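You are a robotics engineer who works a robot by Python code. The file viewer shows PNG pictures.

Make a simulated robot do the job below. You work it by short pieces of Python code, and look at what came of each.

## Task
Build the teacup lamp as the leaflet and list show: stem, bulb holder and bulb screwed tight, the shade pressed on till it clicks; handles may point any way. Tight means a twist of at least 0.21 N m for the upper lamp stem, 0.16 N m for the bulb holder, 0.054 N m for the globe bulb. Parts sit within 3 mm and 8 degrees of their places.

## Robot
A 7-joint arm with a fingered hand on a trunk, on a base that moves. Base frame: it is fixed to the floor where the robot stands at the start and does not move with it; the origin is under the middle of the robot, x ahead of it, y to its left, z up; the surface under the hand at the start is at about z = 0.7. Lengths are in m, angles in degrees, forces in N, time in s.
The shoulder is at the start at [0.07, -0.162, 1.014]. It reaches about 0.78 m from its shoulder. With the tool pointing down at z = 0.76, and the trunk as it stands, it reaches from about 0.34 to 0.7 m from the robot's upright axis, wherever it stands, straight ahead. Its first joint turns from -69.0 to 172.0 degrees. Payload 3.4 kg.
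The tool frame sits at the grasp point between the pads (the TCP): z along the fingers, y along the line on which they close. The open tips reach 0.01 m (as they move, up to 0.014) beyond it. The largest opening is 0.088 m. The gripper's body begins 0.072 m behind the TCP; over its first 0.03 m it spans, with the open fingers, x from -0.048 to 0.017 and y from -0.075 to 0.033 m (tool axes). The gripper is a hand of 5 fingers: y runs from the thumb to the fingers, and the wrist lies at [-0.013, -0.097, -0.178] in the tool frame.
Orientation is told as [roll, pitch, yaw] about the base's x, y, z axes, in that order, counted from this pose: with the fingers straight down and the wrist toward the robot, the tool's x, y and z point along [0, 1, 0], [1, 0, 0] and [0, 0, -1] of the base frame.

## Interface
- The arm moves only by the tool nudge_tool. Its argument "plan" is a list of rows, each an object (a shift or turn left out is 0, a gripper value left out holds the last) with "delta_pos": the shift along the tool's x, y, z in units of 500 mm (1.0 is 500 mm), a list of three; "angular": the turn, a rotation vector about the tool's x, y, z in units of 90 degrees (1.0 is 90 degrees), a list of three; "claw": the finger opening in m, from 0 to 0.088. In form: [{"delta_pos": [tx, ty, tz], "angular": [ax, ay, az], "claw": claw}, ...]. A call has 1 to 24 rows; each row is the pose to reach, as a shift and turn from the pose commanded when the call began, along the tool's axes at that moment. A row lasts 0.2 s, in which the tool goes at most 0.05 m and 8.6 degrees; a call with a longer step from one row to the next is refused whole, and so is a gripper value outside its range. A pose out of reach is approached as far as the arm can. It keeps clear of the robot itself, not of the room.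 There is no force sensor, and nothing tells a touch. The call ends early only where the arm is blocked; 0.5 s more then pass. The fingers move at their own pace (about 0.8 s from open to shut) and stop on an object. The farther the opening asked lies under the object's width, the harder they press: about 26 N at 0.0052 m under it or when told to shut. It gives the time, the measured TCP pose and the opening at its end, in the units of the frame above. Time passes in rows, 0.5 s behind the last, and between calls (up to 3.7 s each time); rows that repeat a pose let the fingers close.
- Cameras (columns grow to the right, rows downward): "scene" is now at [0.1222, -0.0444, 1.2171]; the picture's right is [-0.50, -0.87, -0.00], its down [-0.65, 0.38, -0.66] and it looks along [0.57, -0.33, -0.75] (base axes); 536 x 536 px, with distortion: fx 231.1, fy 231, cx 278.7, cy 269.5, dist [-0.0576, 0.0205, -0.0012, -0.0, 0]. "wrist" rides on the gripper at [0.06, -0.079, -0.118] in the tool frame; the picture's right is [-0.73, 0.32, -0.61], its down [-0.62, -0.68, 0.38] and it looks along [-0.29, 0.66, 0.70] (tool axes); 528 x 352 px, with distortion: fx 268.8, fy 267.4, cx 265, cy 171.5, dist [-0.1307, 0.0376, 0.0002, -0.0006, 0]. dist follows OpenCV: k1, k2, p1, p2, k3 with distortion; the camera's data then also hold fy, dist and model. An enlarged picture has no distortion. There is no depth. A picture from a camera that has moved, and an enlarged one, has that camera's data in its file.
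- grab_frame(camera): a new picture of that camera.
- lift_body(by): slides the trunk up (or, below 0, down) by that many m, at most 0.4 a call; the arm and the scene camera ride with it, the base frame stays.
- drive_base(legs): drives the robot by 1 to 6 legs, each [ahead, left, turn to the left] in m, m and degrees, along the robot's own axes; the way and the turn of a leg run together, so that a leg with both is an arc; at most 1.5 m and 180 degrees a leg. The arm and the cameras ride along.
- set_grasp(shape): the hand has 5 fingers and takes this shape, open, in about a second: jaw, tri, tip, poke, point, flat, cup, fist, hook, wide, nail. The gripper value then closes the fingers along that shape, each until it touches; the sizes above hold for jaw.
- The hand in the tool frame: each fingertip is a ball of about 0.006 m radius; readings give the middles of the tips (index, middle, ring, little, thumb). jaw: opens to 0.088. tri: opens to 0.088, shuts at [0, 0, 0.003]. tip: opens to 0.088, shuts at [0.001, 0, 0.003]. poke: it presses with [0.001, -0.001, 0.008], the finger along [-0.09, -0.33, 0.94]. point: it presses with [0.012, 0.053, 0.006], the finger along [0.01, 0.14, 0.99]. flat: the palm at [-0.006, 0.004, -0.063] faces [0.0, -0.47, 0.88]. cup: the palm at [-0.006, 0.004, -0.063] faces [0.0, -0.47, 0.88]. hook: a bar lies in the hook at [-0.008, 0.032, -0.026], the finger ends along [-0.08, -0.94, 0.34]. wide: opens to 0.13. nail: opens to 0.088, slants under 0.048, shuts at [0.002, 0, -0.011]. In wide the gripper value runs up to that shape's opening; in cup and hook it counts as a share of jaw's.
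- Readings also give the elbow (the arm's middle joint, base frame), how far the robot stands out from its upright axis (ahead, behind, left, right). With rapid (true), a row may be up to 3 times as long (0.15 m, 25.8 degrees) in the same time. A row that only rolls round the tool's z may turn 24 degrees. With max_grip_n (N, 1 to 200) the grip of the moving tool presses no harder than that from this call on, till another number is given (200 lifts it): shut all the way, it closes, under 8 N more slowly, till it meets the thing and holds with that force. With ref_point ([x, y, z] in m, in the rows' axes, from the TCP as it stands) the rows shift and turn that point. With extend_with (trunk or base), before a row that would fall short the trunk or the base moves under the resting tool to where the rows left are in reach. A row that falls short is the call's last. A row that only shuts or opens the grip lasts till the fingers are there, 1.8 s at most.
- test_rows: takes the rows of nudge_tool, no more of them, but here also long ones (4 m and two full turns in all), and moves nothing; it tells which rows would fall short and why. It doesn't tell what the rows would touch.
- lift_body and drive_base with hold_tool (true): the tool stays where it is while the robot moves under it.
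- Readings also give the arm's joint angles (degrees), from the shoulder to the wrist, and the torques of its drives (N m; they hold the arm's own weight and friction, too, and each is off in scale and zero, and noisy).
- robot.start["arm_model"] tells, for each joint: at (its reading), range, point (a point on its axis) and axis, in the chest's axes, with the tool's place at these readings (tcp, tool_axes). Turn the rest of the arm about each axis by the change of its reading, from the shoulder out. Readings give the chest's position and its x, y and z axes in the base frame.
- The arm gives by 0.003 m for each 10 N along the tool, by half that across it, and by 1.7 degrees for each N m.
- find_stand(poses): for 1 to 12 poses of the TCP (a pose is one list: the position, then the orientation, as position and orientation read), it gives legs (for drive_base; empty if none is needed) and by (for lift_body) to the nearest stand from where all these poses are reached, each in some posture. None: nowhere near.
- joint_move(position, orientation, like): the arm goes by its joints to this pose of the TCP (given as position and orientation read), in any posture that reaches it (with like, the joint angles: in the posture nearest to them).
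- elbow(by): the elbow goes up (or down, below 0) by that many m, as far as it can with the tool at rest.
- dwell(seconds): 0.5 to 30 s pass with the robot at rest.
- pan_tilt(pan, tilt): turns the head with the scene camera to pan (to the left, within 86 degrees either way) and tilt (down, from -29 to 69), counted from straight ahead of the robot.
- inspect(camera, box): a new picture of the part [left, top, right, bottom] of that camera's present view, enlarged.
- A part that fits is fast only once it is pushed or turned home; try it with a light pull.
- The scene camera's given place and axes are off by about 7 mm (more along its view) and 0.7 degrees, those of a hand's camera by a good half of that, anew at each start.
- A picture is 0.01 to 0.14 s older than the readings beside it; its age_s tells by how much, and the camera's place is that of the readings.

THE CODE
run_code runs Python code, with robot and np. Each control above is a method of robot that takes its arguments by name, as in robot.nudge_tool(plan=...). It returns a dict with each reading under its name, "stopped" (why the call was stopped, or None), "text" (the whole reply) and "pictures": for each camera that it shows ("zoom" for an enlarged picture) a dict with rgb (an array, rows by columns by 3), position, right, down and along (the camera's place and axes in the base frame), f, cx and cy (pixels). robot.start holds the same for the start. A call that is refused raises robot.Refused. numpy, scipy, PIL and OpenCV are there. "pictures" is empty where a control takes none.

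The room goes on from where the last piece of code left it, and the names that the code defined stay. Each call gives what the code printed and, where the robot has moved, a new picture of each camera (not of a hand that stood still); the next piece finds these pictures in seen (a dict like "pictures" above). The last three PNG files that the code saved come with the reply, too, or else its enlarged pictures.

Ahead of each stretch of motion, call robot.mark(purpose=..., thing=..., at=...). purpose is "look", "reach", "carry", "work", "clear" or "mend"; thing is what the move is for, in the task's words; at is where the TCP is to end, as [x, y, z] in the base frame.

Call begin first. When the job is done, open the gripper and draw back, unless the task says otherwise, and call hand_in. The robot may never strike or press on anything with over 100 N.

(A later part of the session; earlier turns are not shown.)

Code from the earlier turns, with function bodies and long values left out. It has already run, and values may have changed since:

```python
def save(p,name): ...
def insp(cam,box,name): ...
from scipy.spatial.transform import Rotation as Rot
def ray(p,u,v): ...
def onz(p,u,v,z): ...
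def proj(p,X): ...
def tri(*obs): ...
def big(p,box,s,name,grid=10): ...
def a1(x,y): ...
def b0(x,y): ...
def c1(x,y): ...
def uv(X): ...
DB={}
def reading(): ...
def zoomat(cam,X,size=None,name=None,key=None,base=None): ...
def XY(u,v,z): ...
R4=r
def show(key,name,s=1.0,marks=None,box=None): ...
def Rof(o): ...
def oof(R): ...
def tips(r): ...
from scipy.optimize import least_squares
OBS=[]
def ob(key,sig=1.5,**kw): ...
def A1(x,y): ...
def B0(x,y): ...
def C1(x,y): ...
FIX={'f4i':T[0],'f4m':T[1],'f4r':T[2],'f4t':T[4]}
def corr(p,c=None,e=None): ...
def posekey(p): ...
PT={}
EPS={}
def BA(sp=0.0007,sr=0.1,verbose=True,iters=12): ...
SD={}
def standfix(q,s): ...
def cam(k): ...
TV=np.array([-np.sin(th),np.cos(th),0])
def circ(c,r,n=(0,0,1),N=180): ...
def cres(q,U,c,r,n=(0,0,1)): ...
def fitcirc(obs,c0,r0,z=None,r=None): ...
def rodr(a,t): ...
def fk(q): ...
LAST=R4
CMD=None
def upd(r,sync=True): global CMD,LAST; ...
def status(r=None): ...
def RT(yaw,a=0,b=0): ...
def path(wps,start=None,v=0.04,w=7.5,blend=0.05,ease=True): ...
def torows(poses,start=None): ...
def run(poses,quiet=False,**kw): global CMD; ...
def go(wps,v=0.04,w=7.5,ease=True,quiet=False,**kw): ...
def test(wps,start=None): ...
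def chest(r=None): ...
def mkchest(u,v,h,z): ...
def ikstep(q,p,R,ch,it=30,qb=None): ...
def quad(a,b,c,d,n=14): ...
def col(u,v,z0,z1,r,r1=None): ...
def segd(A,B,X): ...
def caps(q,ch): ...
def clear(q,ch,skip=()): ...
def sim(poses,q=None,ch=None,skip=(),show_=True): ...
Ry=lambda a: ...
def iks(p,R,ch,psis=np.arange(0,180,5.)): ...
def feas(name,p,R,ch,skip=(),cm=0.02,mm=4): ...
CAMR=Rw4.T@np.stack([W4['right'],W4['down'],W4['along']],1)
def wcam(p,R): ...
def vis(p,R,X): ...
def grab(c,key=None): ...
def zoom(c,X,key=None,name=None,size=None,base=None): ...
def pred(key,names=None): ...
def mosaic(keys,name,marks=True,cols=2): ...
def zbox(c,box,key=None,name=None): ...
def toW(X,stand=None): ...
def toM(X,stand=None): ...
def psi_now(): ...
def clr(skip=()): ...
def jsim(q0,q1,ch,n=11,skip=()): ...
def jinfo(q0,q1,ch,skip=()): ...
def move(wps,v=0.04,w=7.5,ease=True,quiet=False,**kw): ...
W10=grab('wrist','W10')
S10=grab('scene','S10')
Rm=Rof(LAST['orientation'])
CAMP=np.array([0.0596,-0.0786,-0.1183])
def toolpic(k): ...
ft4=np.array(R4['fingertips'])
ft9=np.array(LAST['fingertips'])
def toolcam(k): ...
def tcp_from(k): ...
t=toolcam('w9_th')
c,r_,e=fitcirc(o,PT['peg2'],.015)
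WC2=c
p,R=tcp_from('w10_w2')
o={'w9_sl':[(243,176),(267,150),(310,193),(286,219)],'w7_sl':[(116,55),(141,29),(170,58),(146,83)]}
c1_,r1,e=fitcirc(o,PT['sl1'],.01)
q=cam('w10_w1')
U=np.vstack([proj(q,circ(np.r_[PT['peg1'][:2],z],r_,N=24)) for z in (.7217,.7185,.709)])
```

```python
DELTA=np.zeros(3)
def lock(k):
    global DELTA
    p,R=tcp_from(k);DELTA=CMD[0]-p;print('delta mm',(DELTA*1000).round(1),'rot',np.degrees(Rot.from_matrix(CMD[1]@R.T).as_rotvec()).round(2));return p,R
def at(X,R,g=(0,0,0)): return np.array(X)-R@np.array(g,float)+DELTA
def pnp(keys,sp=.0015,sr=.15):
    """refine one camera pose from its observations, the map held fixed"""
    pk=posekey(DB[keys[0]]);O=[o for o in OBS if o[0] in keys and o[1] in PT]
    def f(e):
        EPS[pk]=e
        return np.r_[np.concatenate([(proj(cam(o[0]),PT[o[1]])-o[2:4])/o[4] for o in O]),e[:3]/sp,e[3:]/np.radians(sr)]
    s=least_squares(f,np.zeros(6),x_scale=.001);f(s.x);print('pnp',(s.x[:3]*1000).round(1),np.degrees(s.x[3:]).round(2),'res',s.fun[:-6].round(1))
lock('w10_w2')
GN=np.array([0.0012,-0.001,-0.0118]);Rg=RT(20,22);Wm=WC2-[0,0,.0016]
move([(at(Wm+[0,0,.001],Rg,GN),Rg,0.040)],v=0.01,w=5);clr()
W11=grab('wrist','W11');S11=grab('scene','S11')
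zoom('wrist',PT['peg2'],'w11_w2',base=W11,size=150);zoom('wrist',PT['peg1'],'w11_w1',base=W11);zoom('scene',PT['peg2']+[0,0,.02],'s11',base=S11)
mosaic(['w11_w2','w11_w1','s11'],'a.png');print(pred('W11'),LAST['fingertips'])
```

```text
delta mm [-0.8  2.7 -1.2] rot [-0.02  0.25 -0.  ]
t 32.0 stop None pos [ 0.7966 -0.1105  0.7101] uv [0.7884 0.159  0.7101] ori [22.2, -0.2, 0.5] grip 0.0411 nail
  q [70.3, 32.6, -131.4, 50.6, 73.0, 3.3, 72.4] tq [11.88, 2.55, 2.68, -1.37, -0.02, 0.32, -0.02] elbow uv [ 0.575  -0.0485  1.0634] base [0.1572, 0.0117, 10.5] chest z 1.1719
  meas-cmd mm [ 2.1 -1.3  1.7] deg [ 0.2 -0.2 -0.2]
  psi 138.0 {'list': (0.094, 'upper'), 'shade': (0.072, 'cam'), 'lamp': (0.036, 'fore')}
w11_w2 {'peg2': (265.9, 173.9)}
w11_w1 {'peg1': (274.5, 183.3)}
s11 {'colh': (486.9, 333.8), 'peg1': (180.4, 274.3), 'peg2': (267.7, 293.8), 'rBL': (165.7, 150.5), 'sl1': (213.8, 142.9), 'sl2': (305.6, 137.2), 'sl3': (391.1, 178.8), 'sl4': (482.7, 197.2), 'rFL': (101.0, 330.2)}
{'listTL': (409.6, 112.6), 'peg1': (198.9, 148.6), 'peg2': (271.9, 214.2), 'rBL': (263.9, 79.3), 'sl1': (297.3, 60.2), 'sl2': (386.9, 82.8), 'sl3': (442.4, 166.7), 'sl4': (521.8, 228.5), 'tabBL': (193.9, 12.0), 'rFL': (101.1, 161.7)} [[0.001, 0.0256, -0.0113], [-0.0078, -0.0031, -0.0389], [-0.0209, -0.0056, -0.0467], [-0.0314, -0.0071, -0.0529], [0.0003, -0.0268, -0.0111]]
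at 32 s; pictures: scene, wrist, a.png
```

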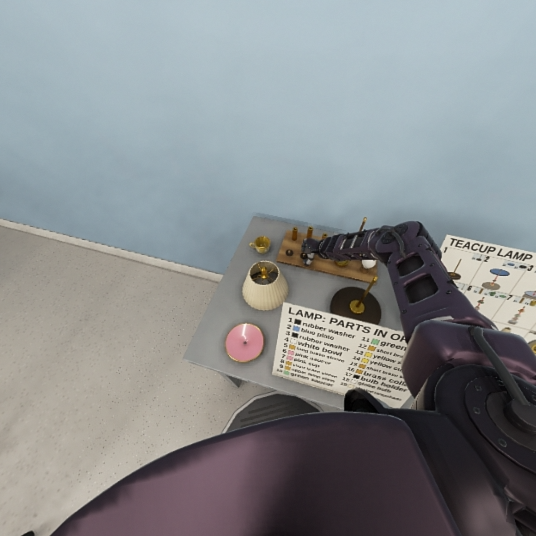

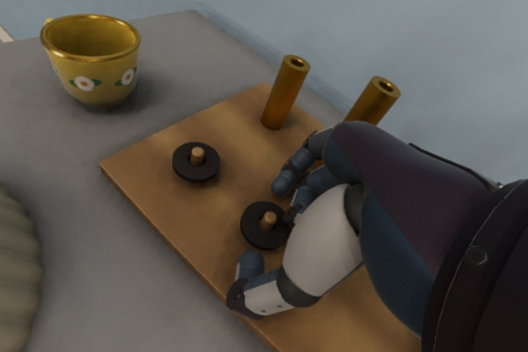

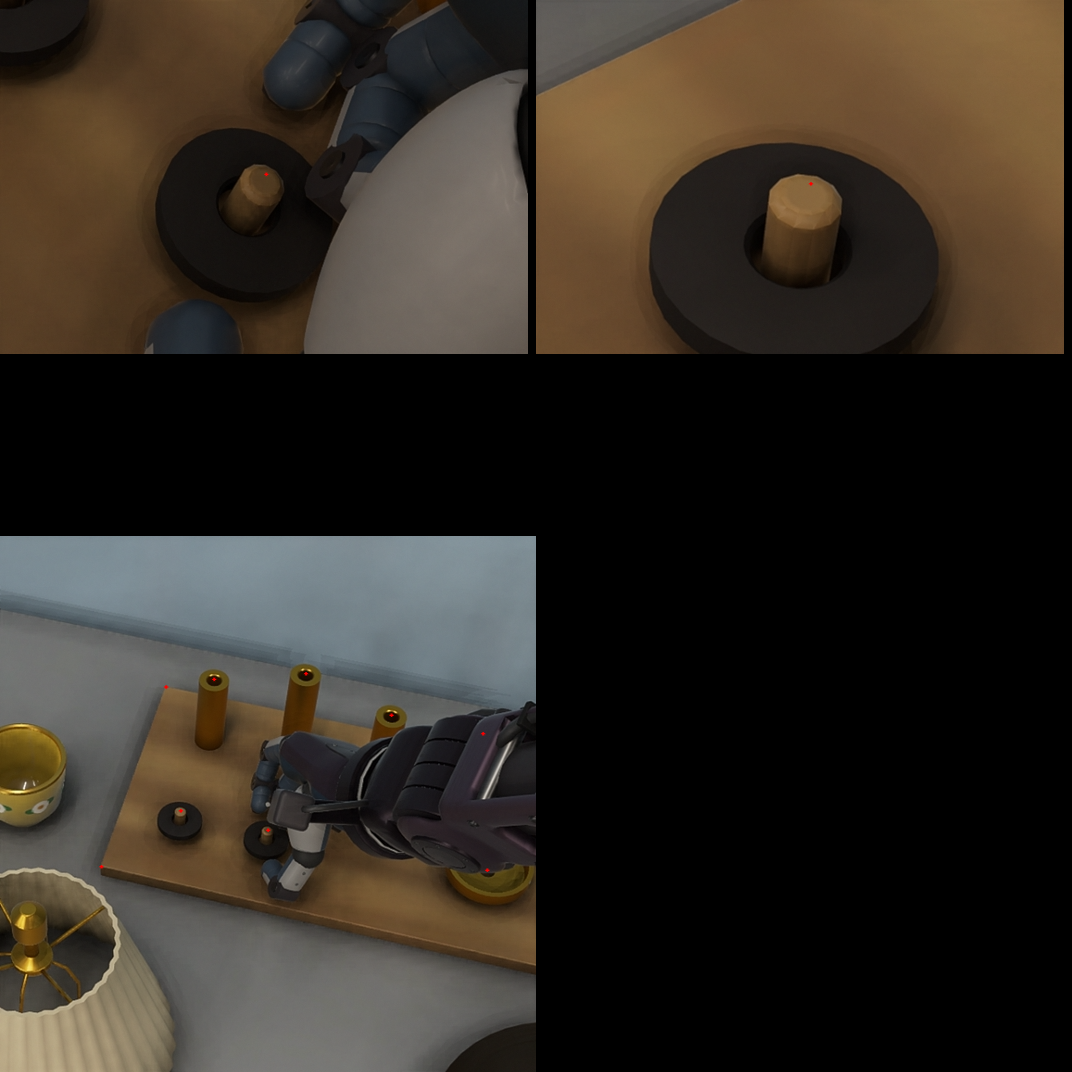

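```python
ob('w11_w2',peg2=(263,180));ob('w11_w1',2.5,peg1=(269,191));ob('W11',.7,sl1=(296.5,62),sl2=(386.5,85),rFL=(99,163))
ob('s11',sl1=(214,144),sl2=(305,138),peg2=(268,296),peg1=(180,276),rFL=(103,332),rBL=(168,151))
BA(sp=.0008,sr=.12)
o['w11_w2']=[(160,195),(232,128),(262,293),(185,144),(290,142),(185,258)]
o={k:v for k,v in o.items() if k=='w11_w2'};o.update({'w10_w2':[(174,180),(232,111),(307,200),(245,268),(192,128),(283,135),(190,240),(290,248)],'w9_w2':[(176,192),(268,95),(350,180),(255,281),(203,122),(328,118),(322,253),(196,256)]})
c,r_,e=fitcirc(o,PT['peg2'],.015);print('washer2 top',uv(c),r_,e,'peg',uv(PT['peg2']));WC2=c;Wm=WC2-[0,0,.0016]
p,R=lock('w11_w2');print('washer mid in tool',R.T@(Wm-p),'pinch - washer (uv)',uv(p+R@GN-Wm))
ft=np.array(LAST['fingertips']);print(proj(cam('s11'),p+ft[[0,4]]@R.T),proj(cam('w11_w2'),p+ft[[0,4]]@R.T))
show('s11','a.png',s=5,box=(220,240,340,380),marks=proj(cam('s11'),p+ft[[0,4]]@R.T))
```

```text
cost 79.3 394
scene [  0.7  -4.2 -13.7] [-0.1  -0.28 -0.91] sd [1.4 1.2 1.2] [0.1  0.12 0.12]
wrist [ 1.  -2.3 -4.1] [-0.13  0.18  0.07] sd [0.7 0.8 1.2] [0.13 0.1  0.12]
stands {0: array([-0., -0., -0.]), 1: array([ 0.0007, -0.0006,  0.0023])}
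W0 rms 0.80 [ 0.4 -0.4 -0.3] [0.06 0.08 0.06] [('gcup', [0.3, 1.9])]
washer2 top [0.7875 0.1538 0.7212] 0.014266633362569055 0.0002231721464539787 peg [0.7871 0.1541 0.7293]
delta mm [-2.4  2.2 -1.3] rot [-0.28  0.29  0.19]
washer mid in tool [ 0.0003 -0.0028 -0.0106] pinch - washer (uv) [0.0016 0.001  0.0015]
[[260.9525 268.0938]
 [272.9131 335.3317]] [[297.2283  75.5155]
 [195.0598 346.3661]]
at 32 s; pictures: a.png
```

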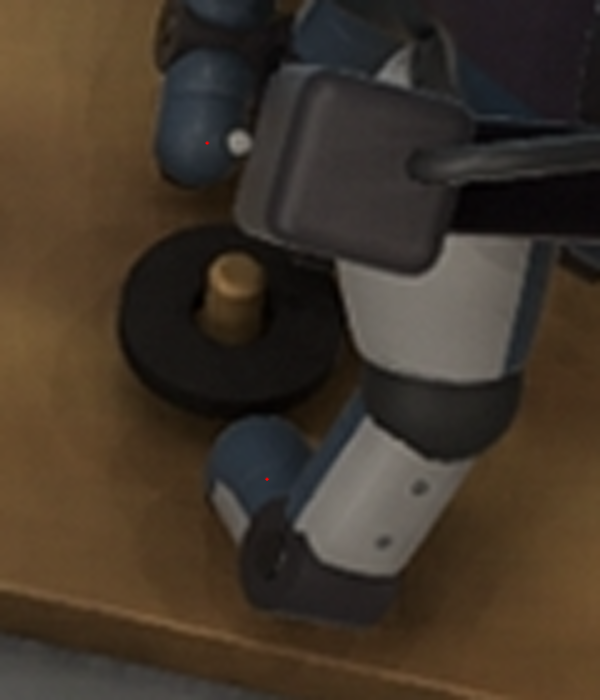

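```python
p1=CMD[0]+XY(-.0018,-.0013,-.0025)
run([(p1,Rg,None)]*2,quiet=True)
run([(p1,Rg,0.0)],max_grip_n=8);print(LAST['fingertips'])
W12=grab('wrist','W12');S12=grab('scene','S12')
zoom('wrist',PT['peg2'],'w12',base=W12,size=150);zoom('scene',PT['peg2']+[0,0,.02],'s12',base=S12)
show('w12','a.png',s=1.5);show('s12','b.png',s=5,box=(220,240,340,380))
```

```text
t 33.9 stop None pos [ 0.7938 -0.1123  0.7072] uv [0.7863 0.1564 0.7072] ori [22.2, -0.2, 0.5] grip 0.0188 nail
  q [69.3, 33.0, -130.1, 50.5, 72.8, 3.2, 71.4] tq [11.71, 1.88, 2.1, -1.86, 0.1, 0.52, 0.04] elbow uv [ 0.5719 -0.0528  1.0595] base [0.1572, 0.0117, 10.5] chest z 1.1719
  meas-cmd mm [ 1.5 -2.5  1.3] deg [ 0.2 -0.2 -0.2]
[[0.0014, 0.0121, -0.0122], [-0.0072, -0.0029, -0.0422], [-0.0203, -0.0063, -0.0479], [-0.03, -0.0071, -0.0524], [0.0013, -0.0163, -0.0133]]
at 34 s; pictures: scene, wrist, a.png, b.png
```

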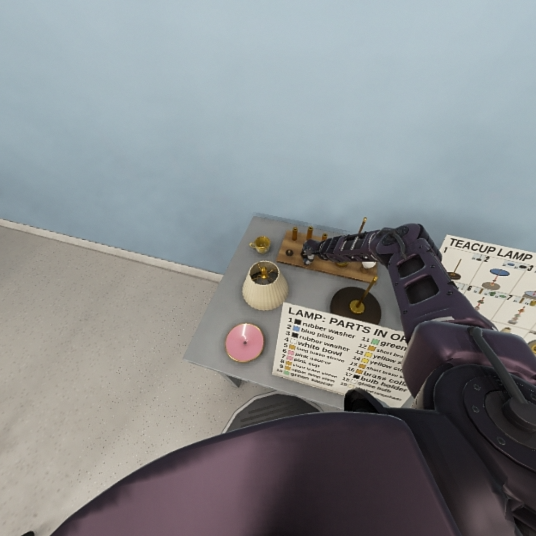

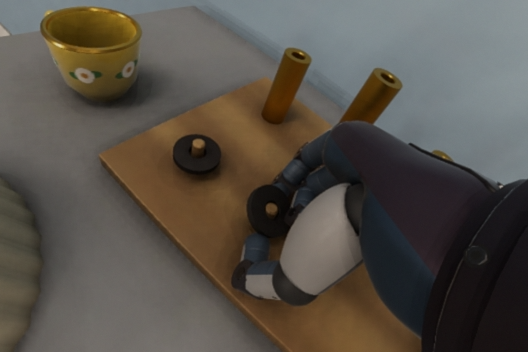

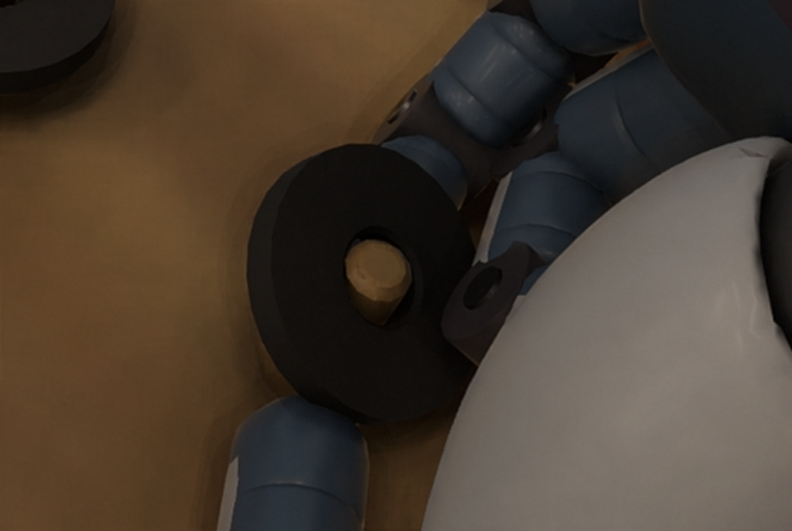

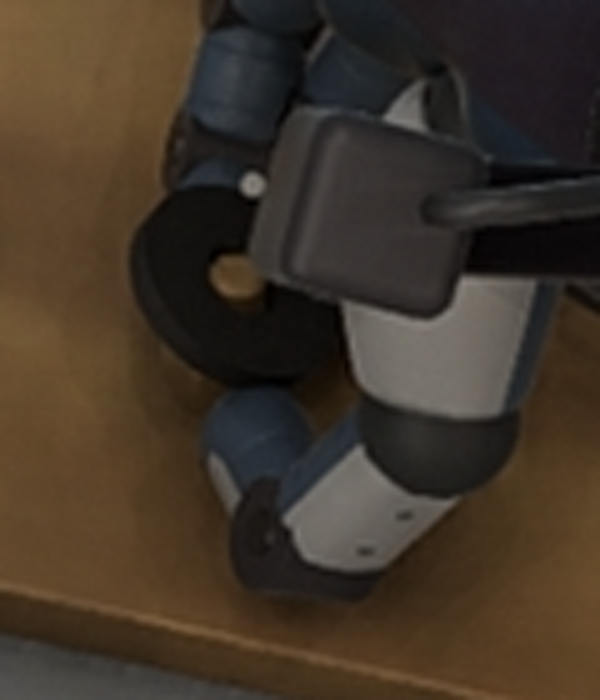

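```python
def fitdisc(obs,c0,n0,r=None,r0=.014):
    qs=[(cam(k) if isinstance(k,str) else k,U,rr) for k,U,rr in obs]
    def un(x): 
        n=np.r_[x[3:5],1];return x[:3],n/np.linalg.norm(n)
    def f(x):
        c,n=un(x);out=[]
        for q,U,rr in qs:
            rad,dz=rr if isinstance(rr,tuple) else (rr,0)
            out.append(cres(q,U,c+dz*n,rad,n))
        return np.concatenate(out)
    n0=np.array(n0,float)/n0[2]
    s=least_squares(f,np.r_[c0,n0[:2]],x_scale=np.r_[[.001]*3,.1,.1]);c,n=un(s.x)
    return c,n,np.sqrt((s.fun**2).mean())
ob('w12',peg2=(379/1.5,263/1.5));ob('W12',.7,peg1=(198.5,144),sl1=(297.5,54.5),sl2=(388,76.5),rFL=(99,156))
print(pred('W12'));pnp(['w12','W12'])
Uw=np.array([(272,260),(355,144),(300,165),(410,160),(460,215),(290,335),(340,395),(400,418)])/1.5
Us=np.array([(142,245),(200,187),(160,200),(165,310),(215,358),(280,378)])/5+[220,240]-.4
c,n,e=fitdisc([('w12',Uw,.01427),('s12',Us,.01427)],WC2+[0,0,.006],-0.3*TV+[0,0,1]);print(uv(c),uv(n),e)
p,R=tcp_from('w12');ft=np.array(LAST['fingertips'])
for i in (0,4): X=p+R@ft[i];print(uv(X),'below top face',(c-X)@n)
print('old washer top',uv(WC2))
```

```text
{'listTL': (407.8, 116.9), 'peg1': (201.4, 141.8), 'peg2': (275.0, 207.8), 'rBL': (266.3, 74.7), 'sl1': (300.4, 54.5), 'sl2': (390.8, 76.6), 'sl3': (446.6, 161.2), 'sl4': (526.9, 223.7), 'tabBL': (195.9, 8.4), 'rFL': (101.8, 154.8)}
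pnp [ 1.4 -0.2 -0.1] [0.   0.05 0.16] res [-0.1  1.4  0.1 -2.4  0.2  0.4 -0.3  0.1  0.5 -0.5]
[0.7899 0.1537 0.7245] [ 0.0995 -0.3913  0.9149] 0.00011728699528849404
[0.7994 0.1571 0.7182] below top face 0.0061926685563306995
[0.7729 0.147  0.7191] below top face 0.004048631845235264
old washer top [0.7875 0.1538 0.7212]
at 34 s; pictures: none, as the robot has not moved
```

```python
robot.mark(purpose="mend",thing="rubber washer",at=(p1+[0,0,.013]).round(3).tolist())
run([(p1,Rg,0.044)],quiet=True)
p2=p1+[0,0,.032]
move([(p2,Rg)],v=.015,quiet=True)
upd(robot.set_grasp(shape='tip'),False);print(LAST['fingertips'])
run([(p2,Rg,0.044)]);print(LAST['fingertips'])
W13=grab('wrist','W13');S13=grab('scene','S13')
zoom('wrist',PT['peg2'],'w13',base=W13,size=150);zoom('scene',PT['peg2']+[0,0,.02],'s13',base=S13);zbox('wrist',[190,140,340,330],'w13_h')
mosaic(['w13','w13_h'],'a.png');show('s13','b.png',s=4,box=(190,200,370,380));print(pred('W13'))
```

```text
[[0.0006, 0.0489, 0.0022], [-0.0082, -0.0025, -0.0395], [-0.0204, -0.0057, -0.0469], [-0.0303, -0.007, -0.0511], [0.0014, -0.0496, 0.0018]]
t 39.1 stop None pos [ 0.794  -0.1114  0.7374] uv [0.7862 0.1573 0.7374] ori [22.2, -0.2, 0.6] grip 0.0424 tip
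  q [69.2, 39.7, -116.4, 59.3, 66.5, -6.2, 66.8] tq [11.97, 2.42, 3.1, -0.79, 0.01, 0.45, -0.01] elbow uv [ 0.5771 -0.084   1.0724] base [0.1572, 0.0117, 10.5] chest z 1.1719
  meas-cmd mm [ 1.7 -1.6 -0.5] deg [ 0.2 -0.2 -0.1]
[[-0.0005, 0.0282, 0.0036], [-0.0082, -0.0025, -0.0395], [-0.0208, -0.0062, -0.046], [-0.0299, -0.0073, -0.0515], [0.0002, -0.0281, 0.0032]]
w13 {'peg2': (267.5, 173.5)}
w13_h {'peg1': (140.9, 64.2), 'peg2': (252.6, 169.2)}
{'listTL': (432.6, 87.1), 'peg1': (196.0, 175.8), 'peg2': (258.7, 234.5), 'rBL': (257.1, 102.0), 'sl1': (284.5, 93.1), 'sl2': (361.9, 118.1), 'sl3': (411.8, 191.5), 'sl4': (479.9, 246.8), 'tabBL': (193.0, 31.3), 'rFL': (109.7, 186.0)}
at 39 s; pictures: scene, wrist, a.png, b.png
```

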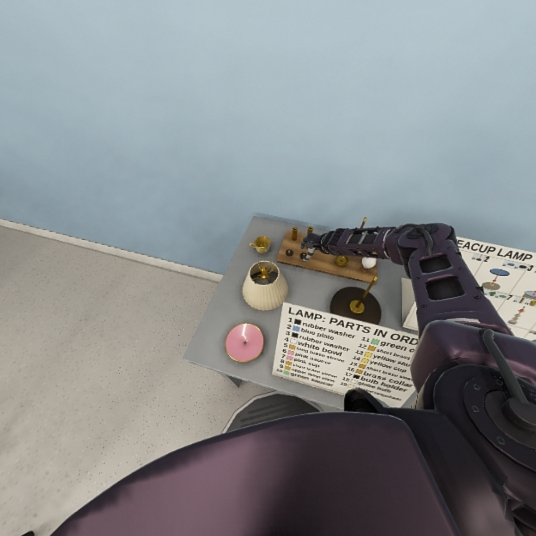

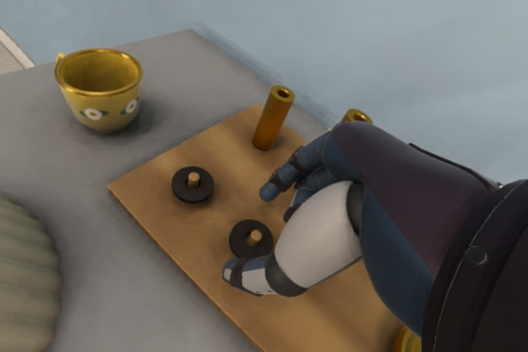

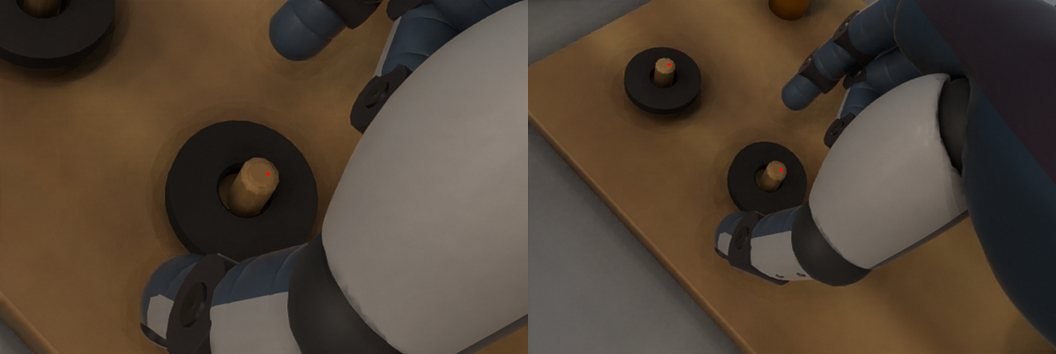

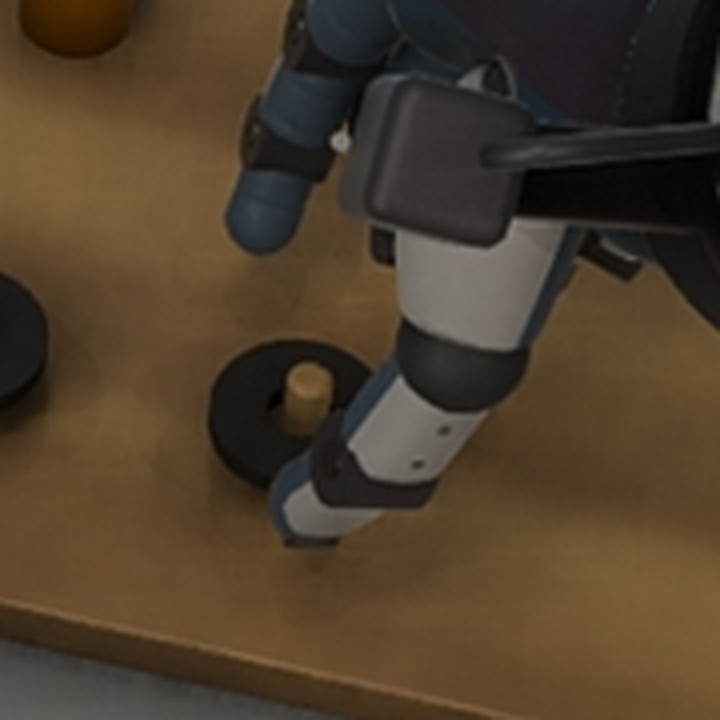

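```python
ob('w13',peg2=(260,174));ob('w13_h',1,peg1=(137,65));ob('W13',.7,sl1=(282,93.5),rFL=(107,187))
pnp(['w13','w13_h','W13'])
c,r_,e=fitcirc({'w13':[(167,190),(237,120),(317,200),(192,137),(292,142),(185,248)]},WC2,.014,z=WC2[2],r=.01427);print(uv(c),e)
Wm=c-[0,0,.0016];lock('w13')
GT=np.array([0.0,0.0,0.0033])
p1=at(Wm+XY(-.0008,-.0005,0),Rg,GT)
robot.mark(purpose="reach",thing="rubber washer",at=p1.round(3).tolist())
move([(p1,Rg)],v=.008)
W14=grab('wrist','W14');zoom('wrist',PT['peg2'],'w14',base=W14,size=150);zoom('scene',PT['peg2']+[0,0,.02],'s14')
show('w14','a.png',s=1.5);show('s14','b.png',s=4,box=(190,200,370,380));print(pred('W14'))
```

```text
pnp [ 1.2 -0.1  0.1] [0.02 0.09 0.09] res [-0.3  0.5 -0.2 -0.   0.5 -0.3  0.7 -0.7]
[0.7865 0.1547 0.7212] 0.00042431639225860927
delta mm [-3.   2.2  0.4] rot [-0.24  0.24  0.19]
t 40.2 stop None pos [ 0.7899 -0.1151  0.7241] uv [0.7836 0.1524 0.7241] ori [22.2, -0.2, 0.6] grip 0.0434 tip
  q [67.5, 38.9, -117.1, 57.1, 67.3, -4.1, 66.3] tq [11.62, 3.15, 2.82, -0.68, 0.0, 0.5, 0.0] elbow uv [ 0.5716 -0.0802  1.0636] base [0.1572, 0.0117, 10.5] chest z 1.1719
  meas-cmd mm [ 0.4 -2.   1.1] deg [ 0.2 -0.2 -0.1]
{'listTL': (425.7, 106.1), 'peg1': (195.0, 154.2), 'peg2': (260.8, 214.5), 'rBL': (258.3, 86.2), 'sl1': (287.1, 71.5), 'sl2': (368.1, 94.0), 'sl3': (420.3, 171.3), 'sl4': (492.2, 228.7), 'tabBL': (192.8, 19.0), 'rFL': (104.7, 165.6)}
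at 40 s; pictures: scene, wrist, a.png, b.png
```

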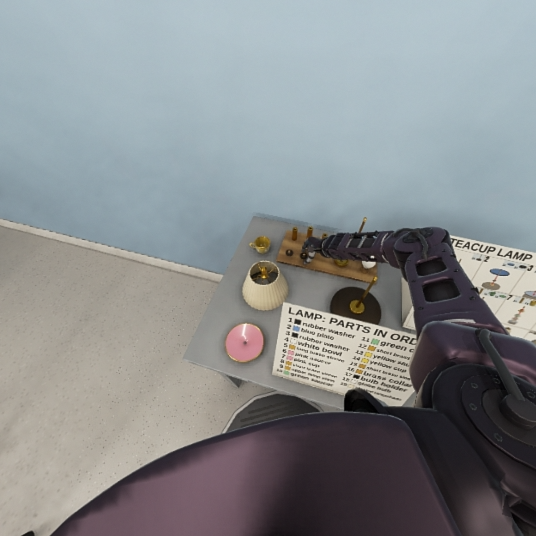

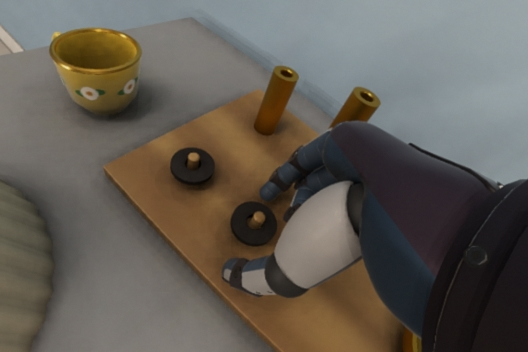

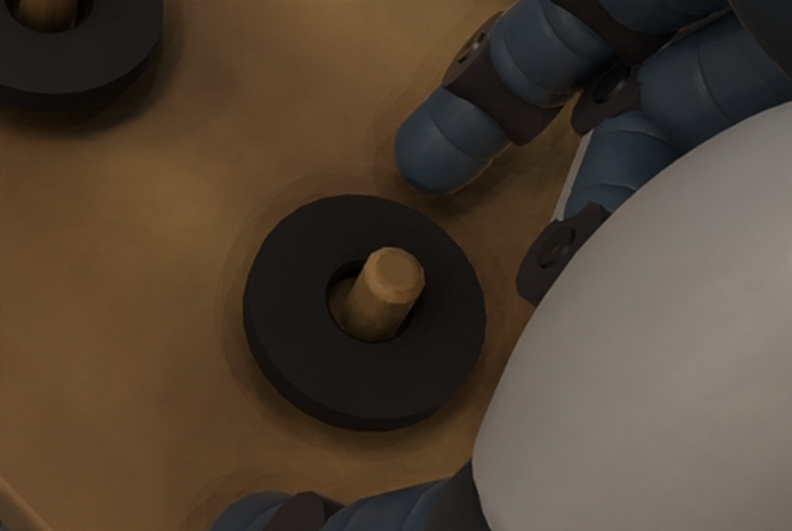

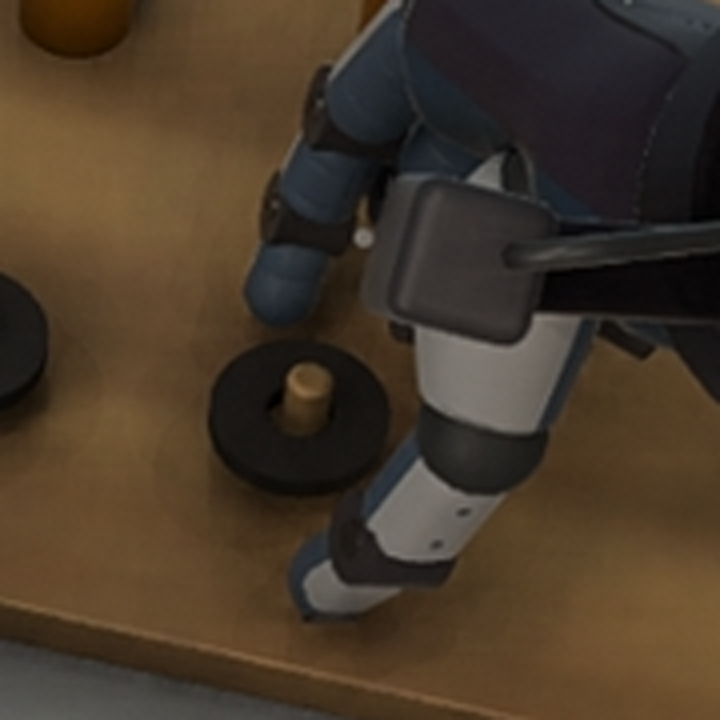

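```python
run([(p1+XY(.001,0,0),Rg,None)],quiet=True) if False else None
run([(p1,Rg,0.0)],max_grip_n=8);print(LAST['fingertips'])
W15=grab('wrist','W15');zoom('wrist',PT['peg2'],'w15',base=W15,size=150);zoom('scene',PT['peg2']+[0,0,.02],'s15')
show('w15','a.png',s=1.5);show('s15','b.png',s=4,box=(190,200,370,380))
```

```text
t 41.9 stop None pos [ 0.7904 -0.1149  0.7236] uv [0.784  0.1528 0.7236] ori [22.2, -0.2, 0.5] grip 0.0218 tip
  q [67.4, 38.8, -117.0, 57.0, 67.2, -4.2, 66.3] tq [11.1, 2.18, 2.79, -0.36, 0.03, 0.43, -0.01] elbow uv [ 0.5729 -0.081   1.0605] base [0.1573, 0.0117, 10.5] chest z 1.1719
  meas-cmd mm [ 0.9 -1.8  0.6] deg [ 0.2 -0.2 -0.2]
[[-0.0003, 0.0173, 0.0026], [-0.0073, -0.0029, -0.045], [-0.0211, -0.0068, -0.0494], [-0.0305, -0.0051, -0.0563], [-0.0001, -0.018, 0.0019]]
at 42 s; pictures: scene, wrist, a.png, b.png
```

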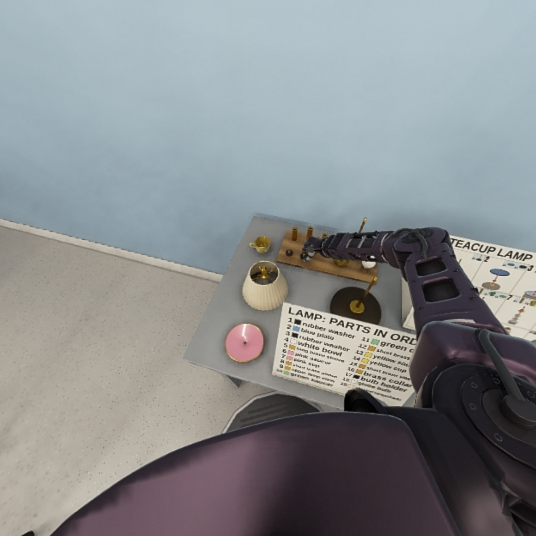

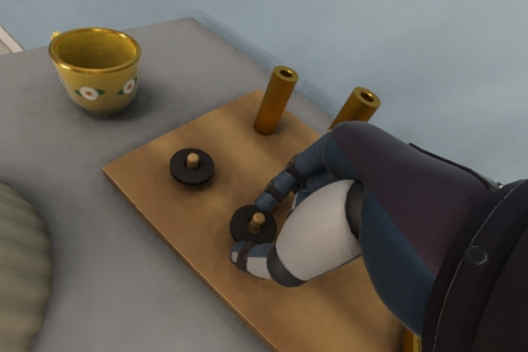

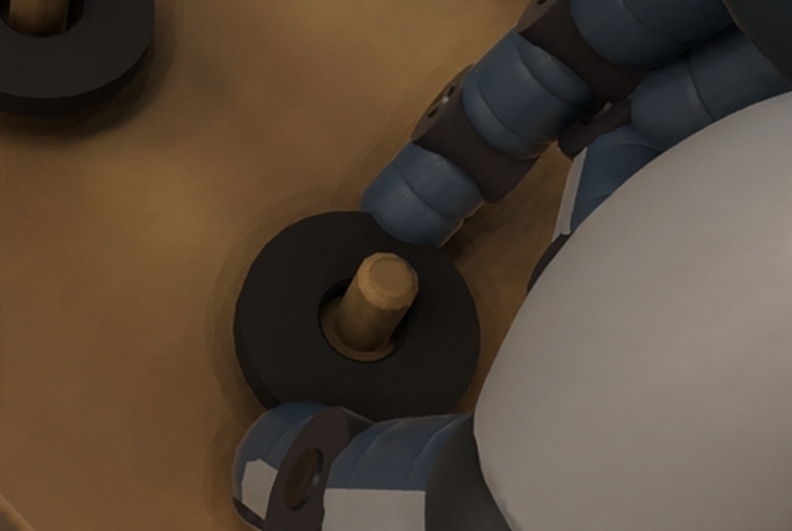

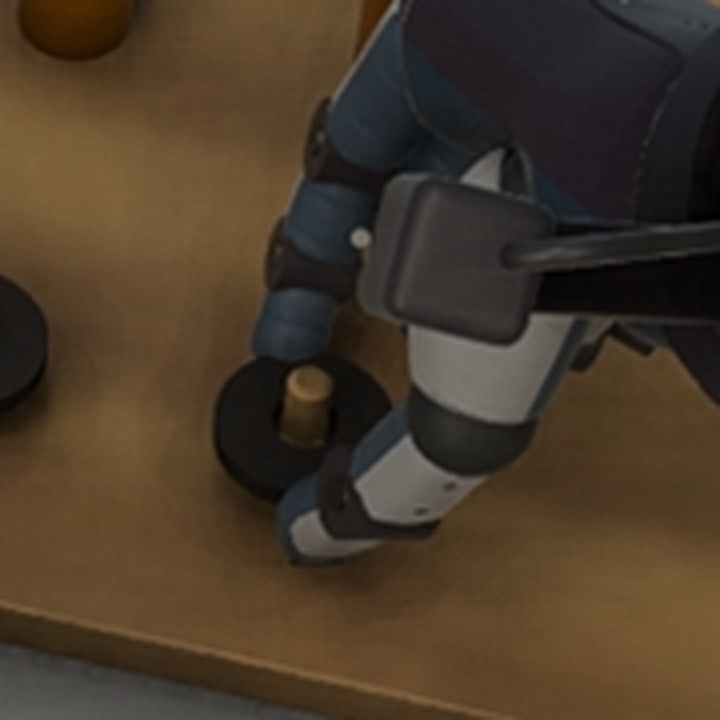

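```python
ob('w15',peg2=(388/1.5,276/1.5));ob('W15',.7,peg1=(192,156.5),sl1=(285.5,73.5),sl2=(366.5,95.5),rFL=(102,168))
pnp(['w15','W15'])
zoom('wrist',PT['peg2']-[0,0,.008],'w15z',base=W15);show('w15z','a.png',s=2)
Uw=np.array([(236,320),(262,250),(345,211),(455,265),(480,340),(462,395),(255,380)])/1.5
Us=np.array([(214,420),(235,372),(345,362),(385,395),(232,468)])/4+[190,200]-.4
c,n,e=fitdisc([('w15',Uw,.01427),('s15',Us,.01427)],WC2,[0,0,1.]);print(uv(c),uv(n),e)
p,R=tcp_from('w15');ft=np.array(LAST['fingertips'])
for i in (0,4): X=p+R@ft[i];h=(c-X)@n;print(uv(X),'below top face',h,'radial',np.linalg.norm(X-c+h*n))
```

```text
pnp [ 1.  -1.   0.2] [0.06 0.08 0.08] res [-0.9  0.2  1.2 -0.1 -0.1 -0.8  0.4  0.3  0.3 -0. ]
[0.7874 0.154  0.7172] [-0.0738 -0.0487  0.9961] 0.00022111962753876057
[0.802  0.1589 0.7208] below top face -0.002311934415393881 radial 0.015625456200213148
[0.7688 0.1469 0.7214] below top face -0.005911982849776947 radial 0.019501339841369945
at 42 s; pictures: a.png
```

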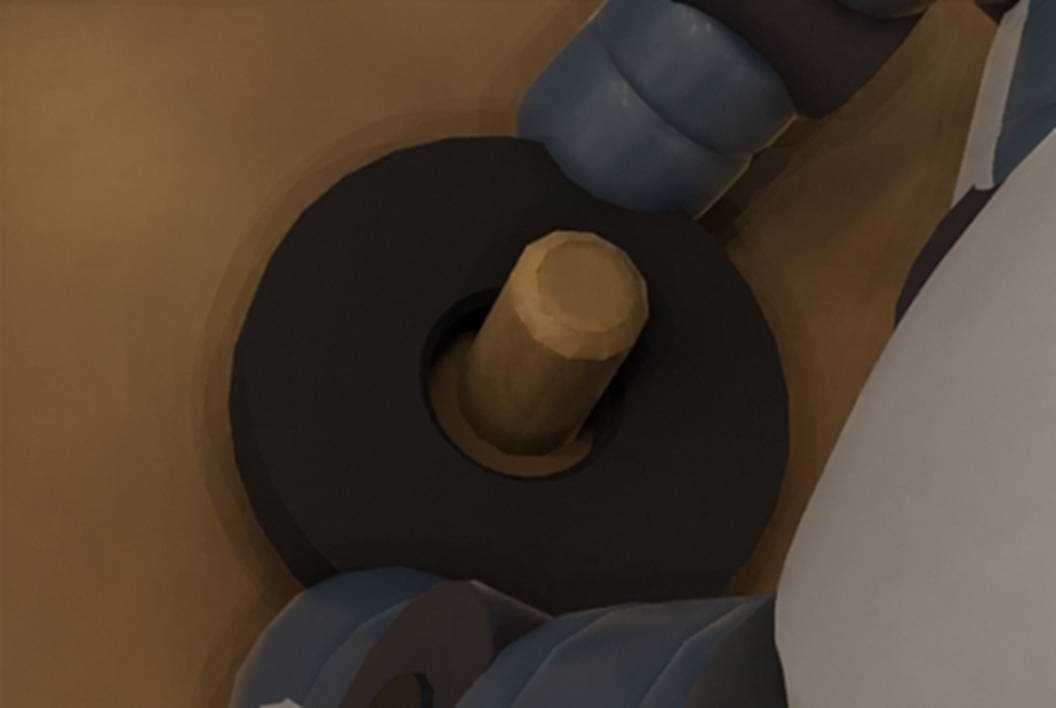

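```python
robot.mark(purpose="mend",thing="rubber washer",at=(p1-[0,0,.004]).round(3).tolist())
run([(p1,Rg,0.036)],quiet=True)
p1=p1+XY(.0012,.0022,-.0042)
run([(p1,Rg,None)]*2,quiet=True)
run([(p1,Rg,0.0)],max_grip_n=5);print(LAST['fingertips'])
W16=grab('wrist','W16');zoom('wrist',PT['peg2']-[0,0,.008],'w16',base=W16,size=110);zoom('scene',PT['peg2']+[0,0,.02],'s16')
show('w16','a.png',s=1.5);show('s16','b.png',s=4,box=(190,200,370,380))
```

```text
t 44.7 stop None pos [ 0.7933 -0.1131  0.7209] uv [0.7861 0.1555 0.7209] ori [22.2, -0.2, 0.5] grip 0.0206 tip
  q [68.8, 37.0, -121.8, 55.1, 70.7, -1.8, 66.6] tq [11.11, 2.79, 1.89, -0.66, 0.04, 0.1, -0.02] elbow uv [ 0.5739 -0.0689  1.0638] base [0.1572, 0.0117, 10.5] chest z 1.1719
  meas-cmd mm [ 1.9 -1.6  2.1] deg [ 0.2 -0.2 -0.2]
[[0.0004, 0.0165, 0.0034], [-0.0074, -0.0025, -0.041], [-0.0211, -0.0055, -0.0477], [-0.031, -0.0068, -0.0533], [0.0006, -0.0201, 0.0028]]
at 45 s; pictures: scene, wrist, a.png, b.png
```

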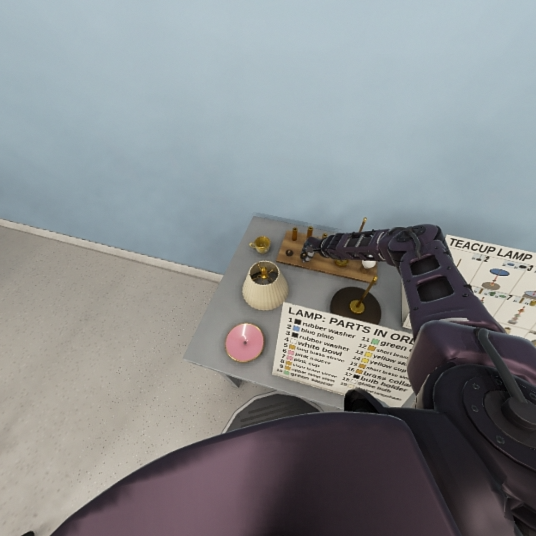

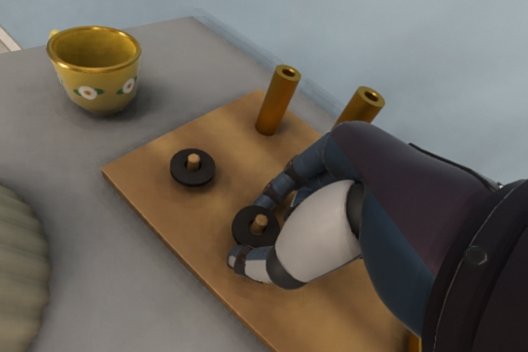

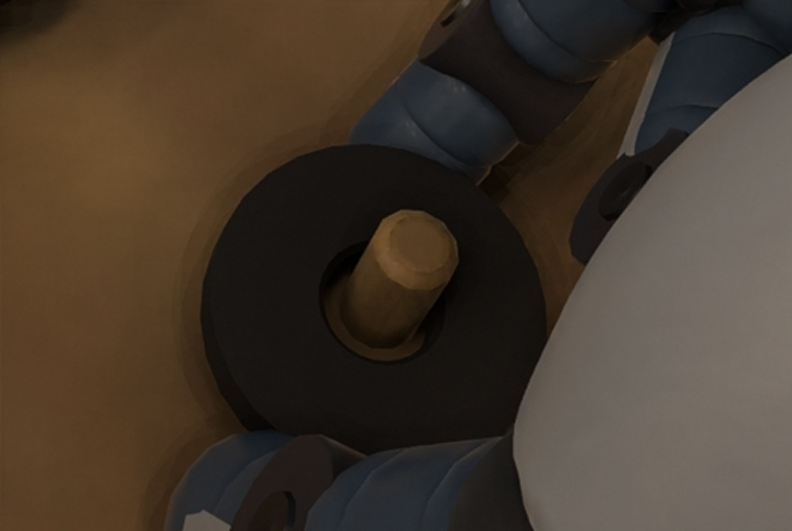

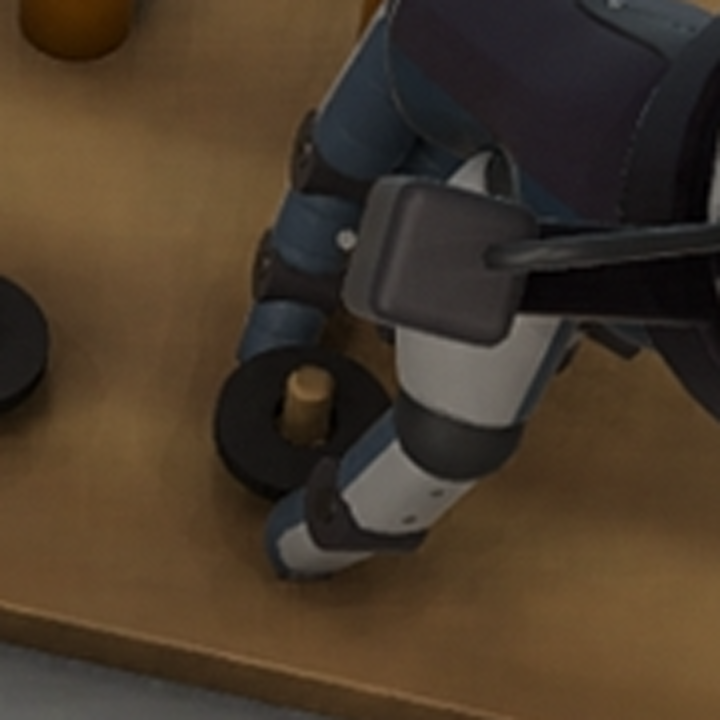

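```python
ob('w16',peg2=(420/1.5,242/1.5));ob('W16',.7,peg1=(193.5,157),sl1=(289,72.5),sl2=(371,94.5),rFL=(101.5,169))
pnp(['w16','W16'])
Uw=np.array([(203,300),(240,195),(300,153),(365,145),(440,163),(500,205),(540,285),(220,372),(245,405)])/1.5
Uh=np.array([(320,295),(335,340),(385,362),(430,338),(340,255)])/1.5
Us=np.array([(214,420),(235,372),(300,345),(360,363),(385,395),(232,468)])/4+[190,200]-.4
c,n,e=fitdisc([('w16',Uw,.01427),('w16',Uh,.0051),('s16',Us,.01427)],WC2,[0,0,1.]);print(uv(c),uv(n),e)
p,R=tcp_from('w16');ft=np.array(LAST['fingertips'])
for i in (0,4): X=p+R@ft[i];h=(c-X)@n;print(uv(X),'below top face',h,'radial',np.linalg.norm(X-c+h*n))
for z in (.716,.718,.720): print(z,fitcirc({'w16':np.array([(328,305),(345,343),(385,360),(420,343)])/1.5},c,.005,z=z))
print(PT['peg2'])
```

```text
pnp [ 0.4 -1.5  0.9] [0.08 0.06 0.09] res [-0.7  0.1  1.1 -0.1 -1.  -0.9  0.9  0.6  0.6 -0.3]
[0.7867 0.1543 0.7186] [-0.094  -0.0395  0.9948] 0.00019672318216090715
[0.8021 0.1619 0.7177] below top face 0.002688163252569513 radial 0.016931434624343124
[0.7677 0.1494 0.7182] below top face -0.0015219968124046766 radial 0.01963815801184458
0.716 (array([ 0.7944, -0.1149,  0.716 ]), np.float64(0.004361405007487843), np.float64(1.7032989982019097e-05))
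0.718 (array([ 0.7933, -0.1148,  0.718 ]), np.float64(0.004299546531610817), np.float64(1.679140455970404e-05))
0.72 (array([ 0.7921, -0.1146,  0.72  ]), np.float64(0.004237666383457303), np.float64(1.6549822083981096e-05))
[ 0.7938 -0.1147  0.7293]
at 45 s; pictures: none, as the robot has not moved
```

```python
robot.mark(purpose="carry",thing="rubber washer",at=toW(PT['disc']+[0,0,.01]).round(3).tolist())
move([(p1+[0,0,.03],Rg)],v=.007);print(LAST['fingertips'])
W17=grab('wrist','W17');zbox('wrist',[200,185,310,258],'w17');zoom('scene',PT['peg2']+[0,0,.02],'s17')
show('w17','a.png',s=1.5);show('s17','b.png',s=4,box=(190,200,370,380))
```

```text
t 46.6 stop None pos [ 0.7923 -0.1142  0.7502] uv [0.7855 0.1541 0.7502] ori [22.1, -0.2, 0.5] grip 0.0177 tip
  q [68.0, 42.9, -109.7, 63.3, 64.6, -10.7, 64.0] tq [11.27, 3.2, 3.76, -0.02, -0.03, 0.48, 0.03] elbow uv [ 0.5712 -0.0984  1.0711] base [0.1572, 0.0117, 10.5] chest z 1.1715
  meas-cmd mm [ 0.9 -2.7  1.4] deg [ 0.1 -0.2 -0.2]
[[0.0006, 0.0111, 0.0027], [-0.0072, -0.0031, -0.0455], [-0.0207, -0.0048, -0.0528], [-0.0309, -0.0059, -0.0563], [0.0001, -0.0172, 0.0018]]
at 47 s; pictures: scene, wrist, a.png, b.png
```

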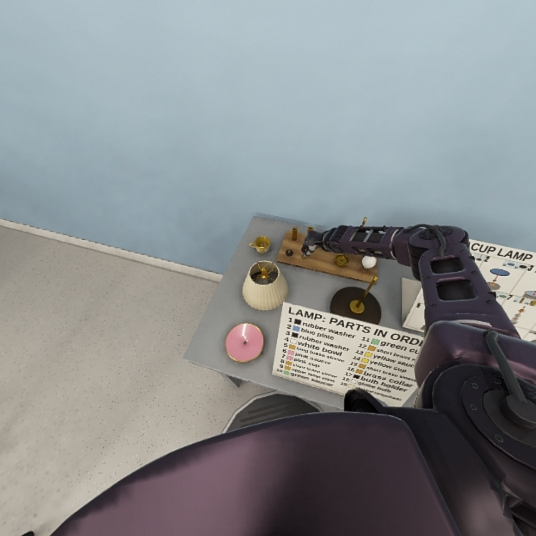

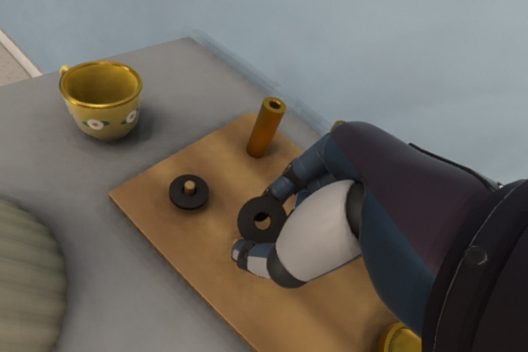

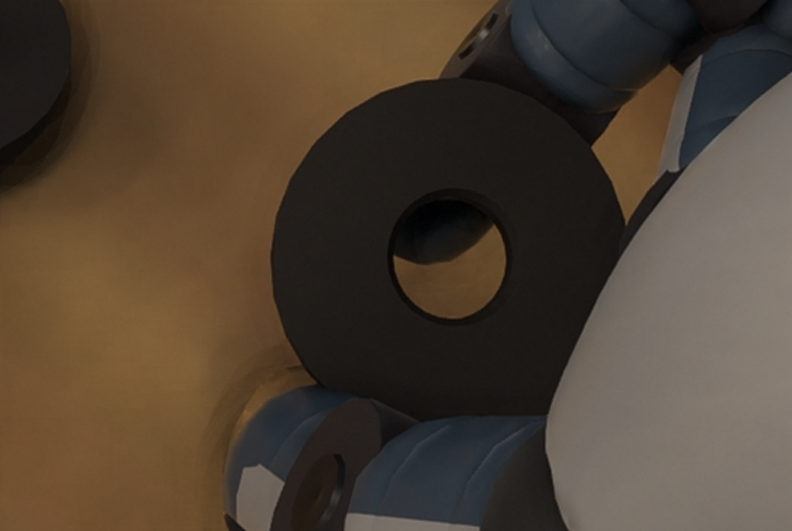

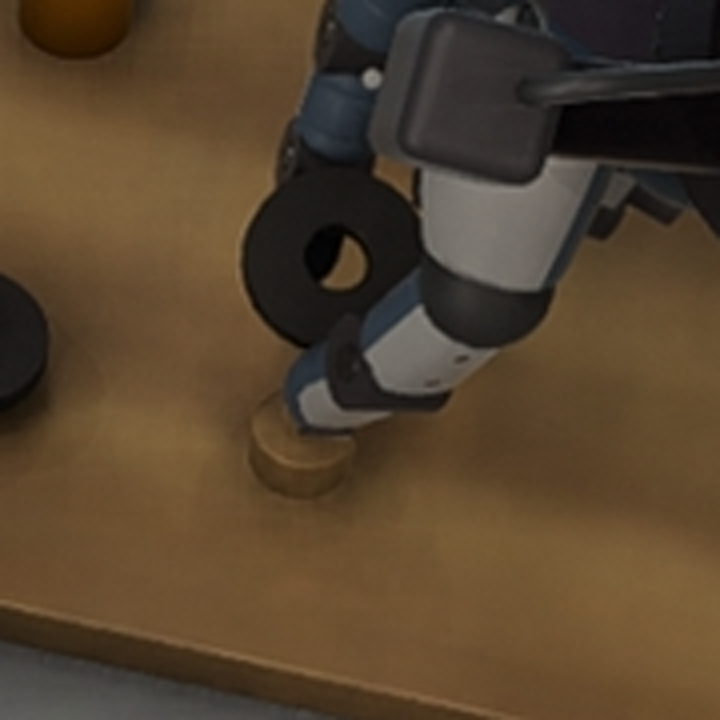

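```python
zbox('wrist',[200,185,310,258],'w17b');print(np.abs(DB['w17b']['rgb'].astype(int)-DB['w17']['rgb']).mean())
Uw=np.array([(272,260),(295,170),(365,98),(450,78),(540,103),(605,165),(626,230),(292,345),(325,388)])/1.5
Uh=np.array([(388,255),(450,188),(512,255),(450,324),(405,207),(496,303)])/1.5
t=toolcam('w17')
c,n,e=fitdisc([(t,Uw,.01427),(t,Uh,.0053)],[0,0,-.008],[.3,-.5,-.8]);n=-n;print('tool',c,n,e)
p,R=tcp_from('w17')
Us=np.array([(241,258),(262,195),(325,165),(385,182),(415,215),(262,318),(295,342)])/4+[190,200]-.4
c2,n2,e=fitdisc([('w17',Uw,.01427),('w17',Uh,.0053),('s17',Us,.01427)],p+R@c,R@n);print('both',R.T@(c2-p),R.T@n2,e,uv(n2))
show('w17b','a.png',s=1.5)
```

```text
2.929833290532443
tool [ 0.0006  0.0009 -0.0053] [ 0.4318 -0.5255 -0.7331] 0.0001371815436980909
both [ 0.0031 -0.0028 -0.0113] [ 0.2134 -0.3965 -0.8929] 0.0004167352137500788 [-0.3288 -0.2659  0.9062]
at 47 s; pictures: a.png
```

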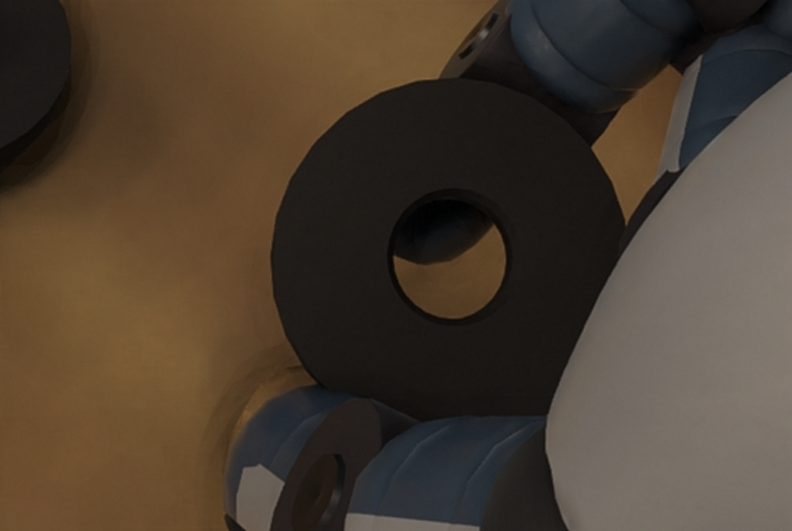

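```python
GW=np.array([0.0004,0.0012,-0.0050])
ch=chest()
for y in (40,55,70,85):
    R=RT(y,27.5,-12.7)
    for z in (.915,.74): feas('y%d z%.2f'%(y,z),toW(np.r_[PT['rod'][:2],z])-R@GW,R,ch,skip=('lamp',))
```

```text
y40 z0.92 psi 67 172 of 67 172 best 112 [ 17.  97. -42. 108. 121. -39.  -4.] clr 0.112 wrist
y40 z0.74 psi 97 142 of 52 142 best 112 [ 18.  74. -58.  86. 119. -31. -21.] clr 0.041 fore
y55 z0.92 psi 75 172 of 75 172 best 135 [-30. 113. -11. 101. -22.  38. 135.] clr 0.103 wrist
y55 z0.74 psi 90 142 of 60 142 best 112 [ 32.  72. -71.  78. 126. -42. -39.] clr 0.024 fore
y70 z0.92 psi 90 172 of 90 172 best 135 [-40. 114.  -0.  95. -22.  48. 125.] clr 0.1 wrist
y70 z0.74 psi 90 142 of 75 142 best 127 [  64.   67. -113.   72.  -34.   46.  119.] clr 0.021 fore
y85 z0.92 psi 97 172 of 97 172 best 142 [-48. 122.   2.  90. -16.  56. 109.] clr 0.103 wrist
y85 z0.74 psi 90 142 of 90 142 best 127 [  66.   62. -115.   66.  -36.   55.  109.] clr 0.032 fore
at 47 s; pictures: none, as the robot has not moved
```

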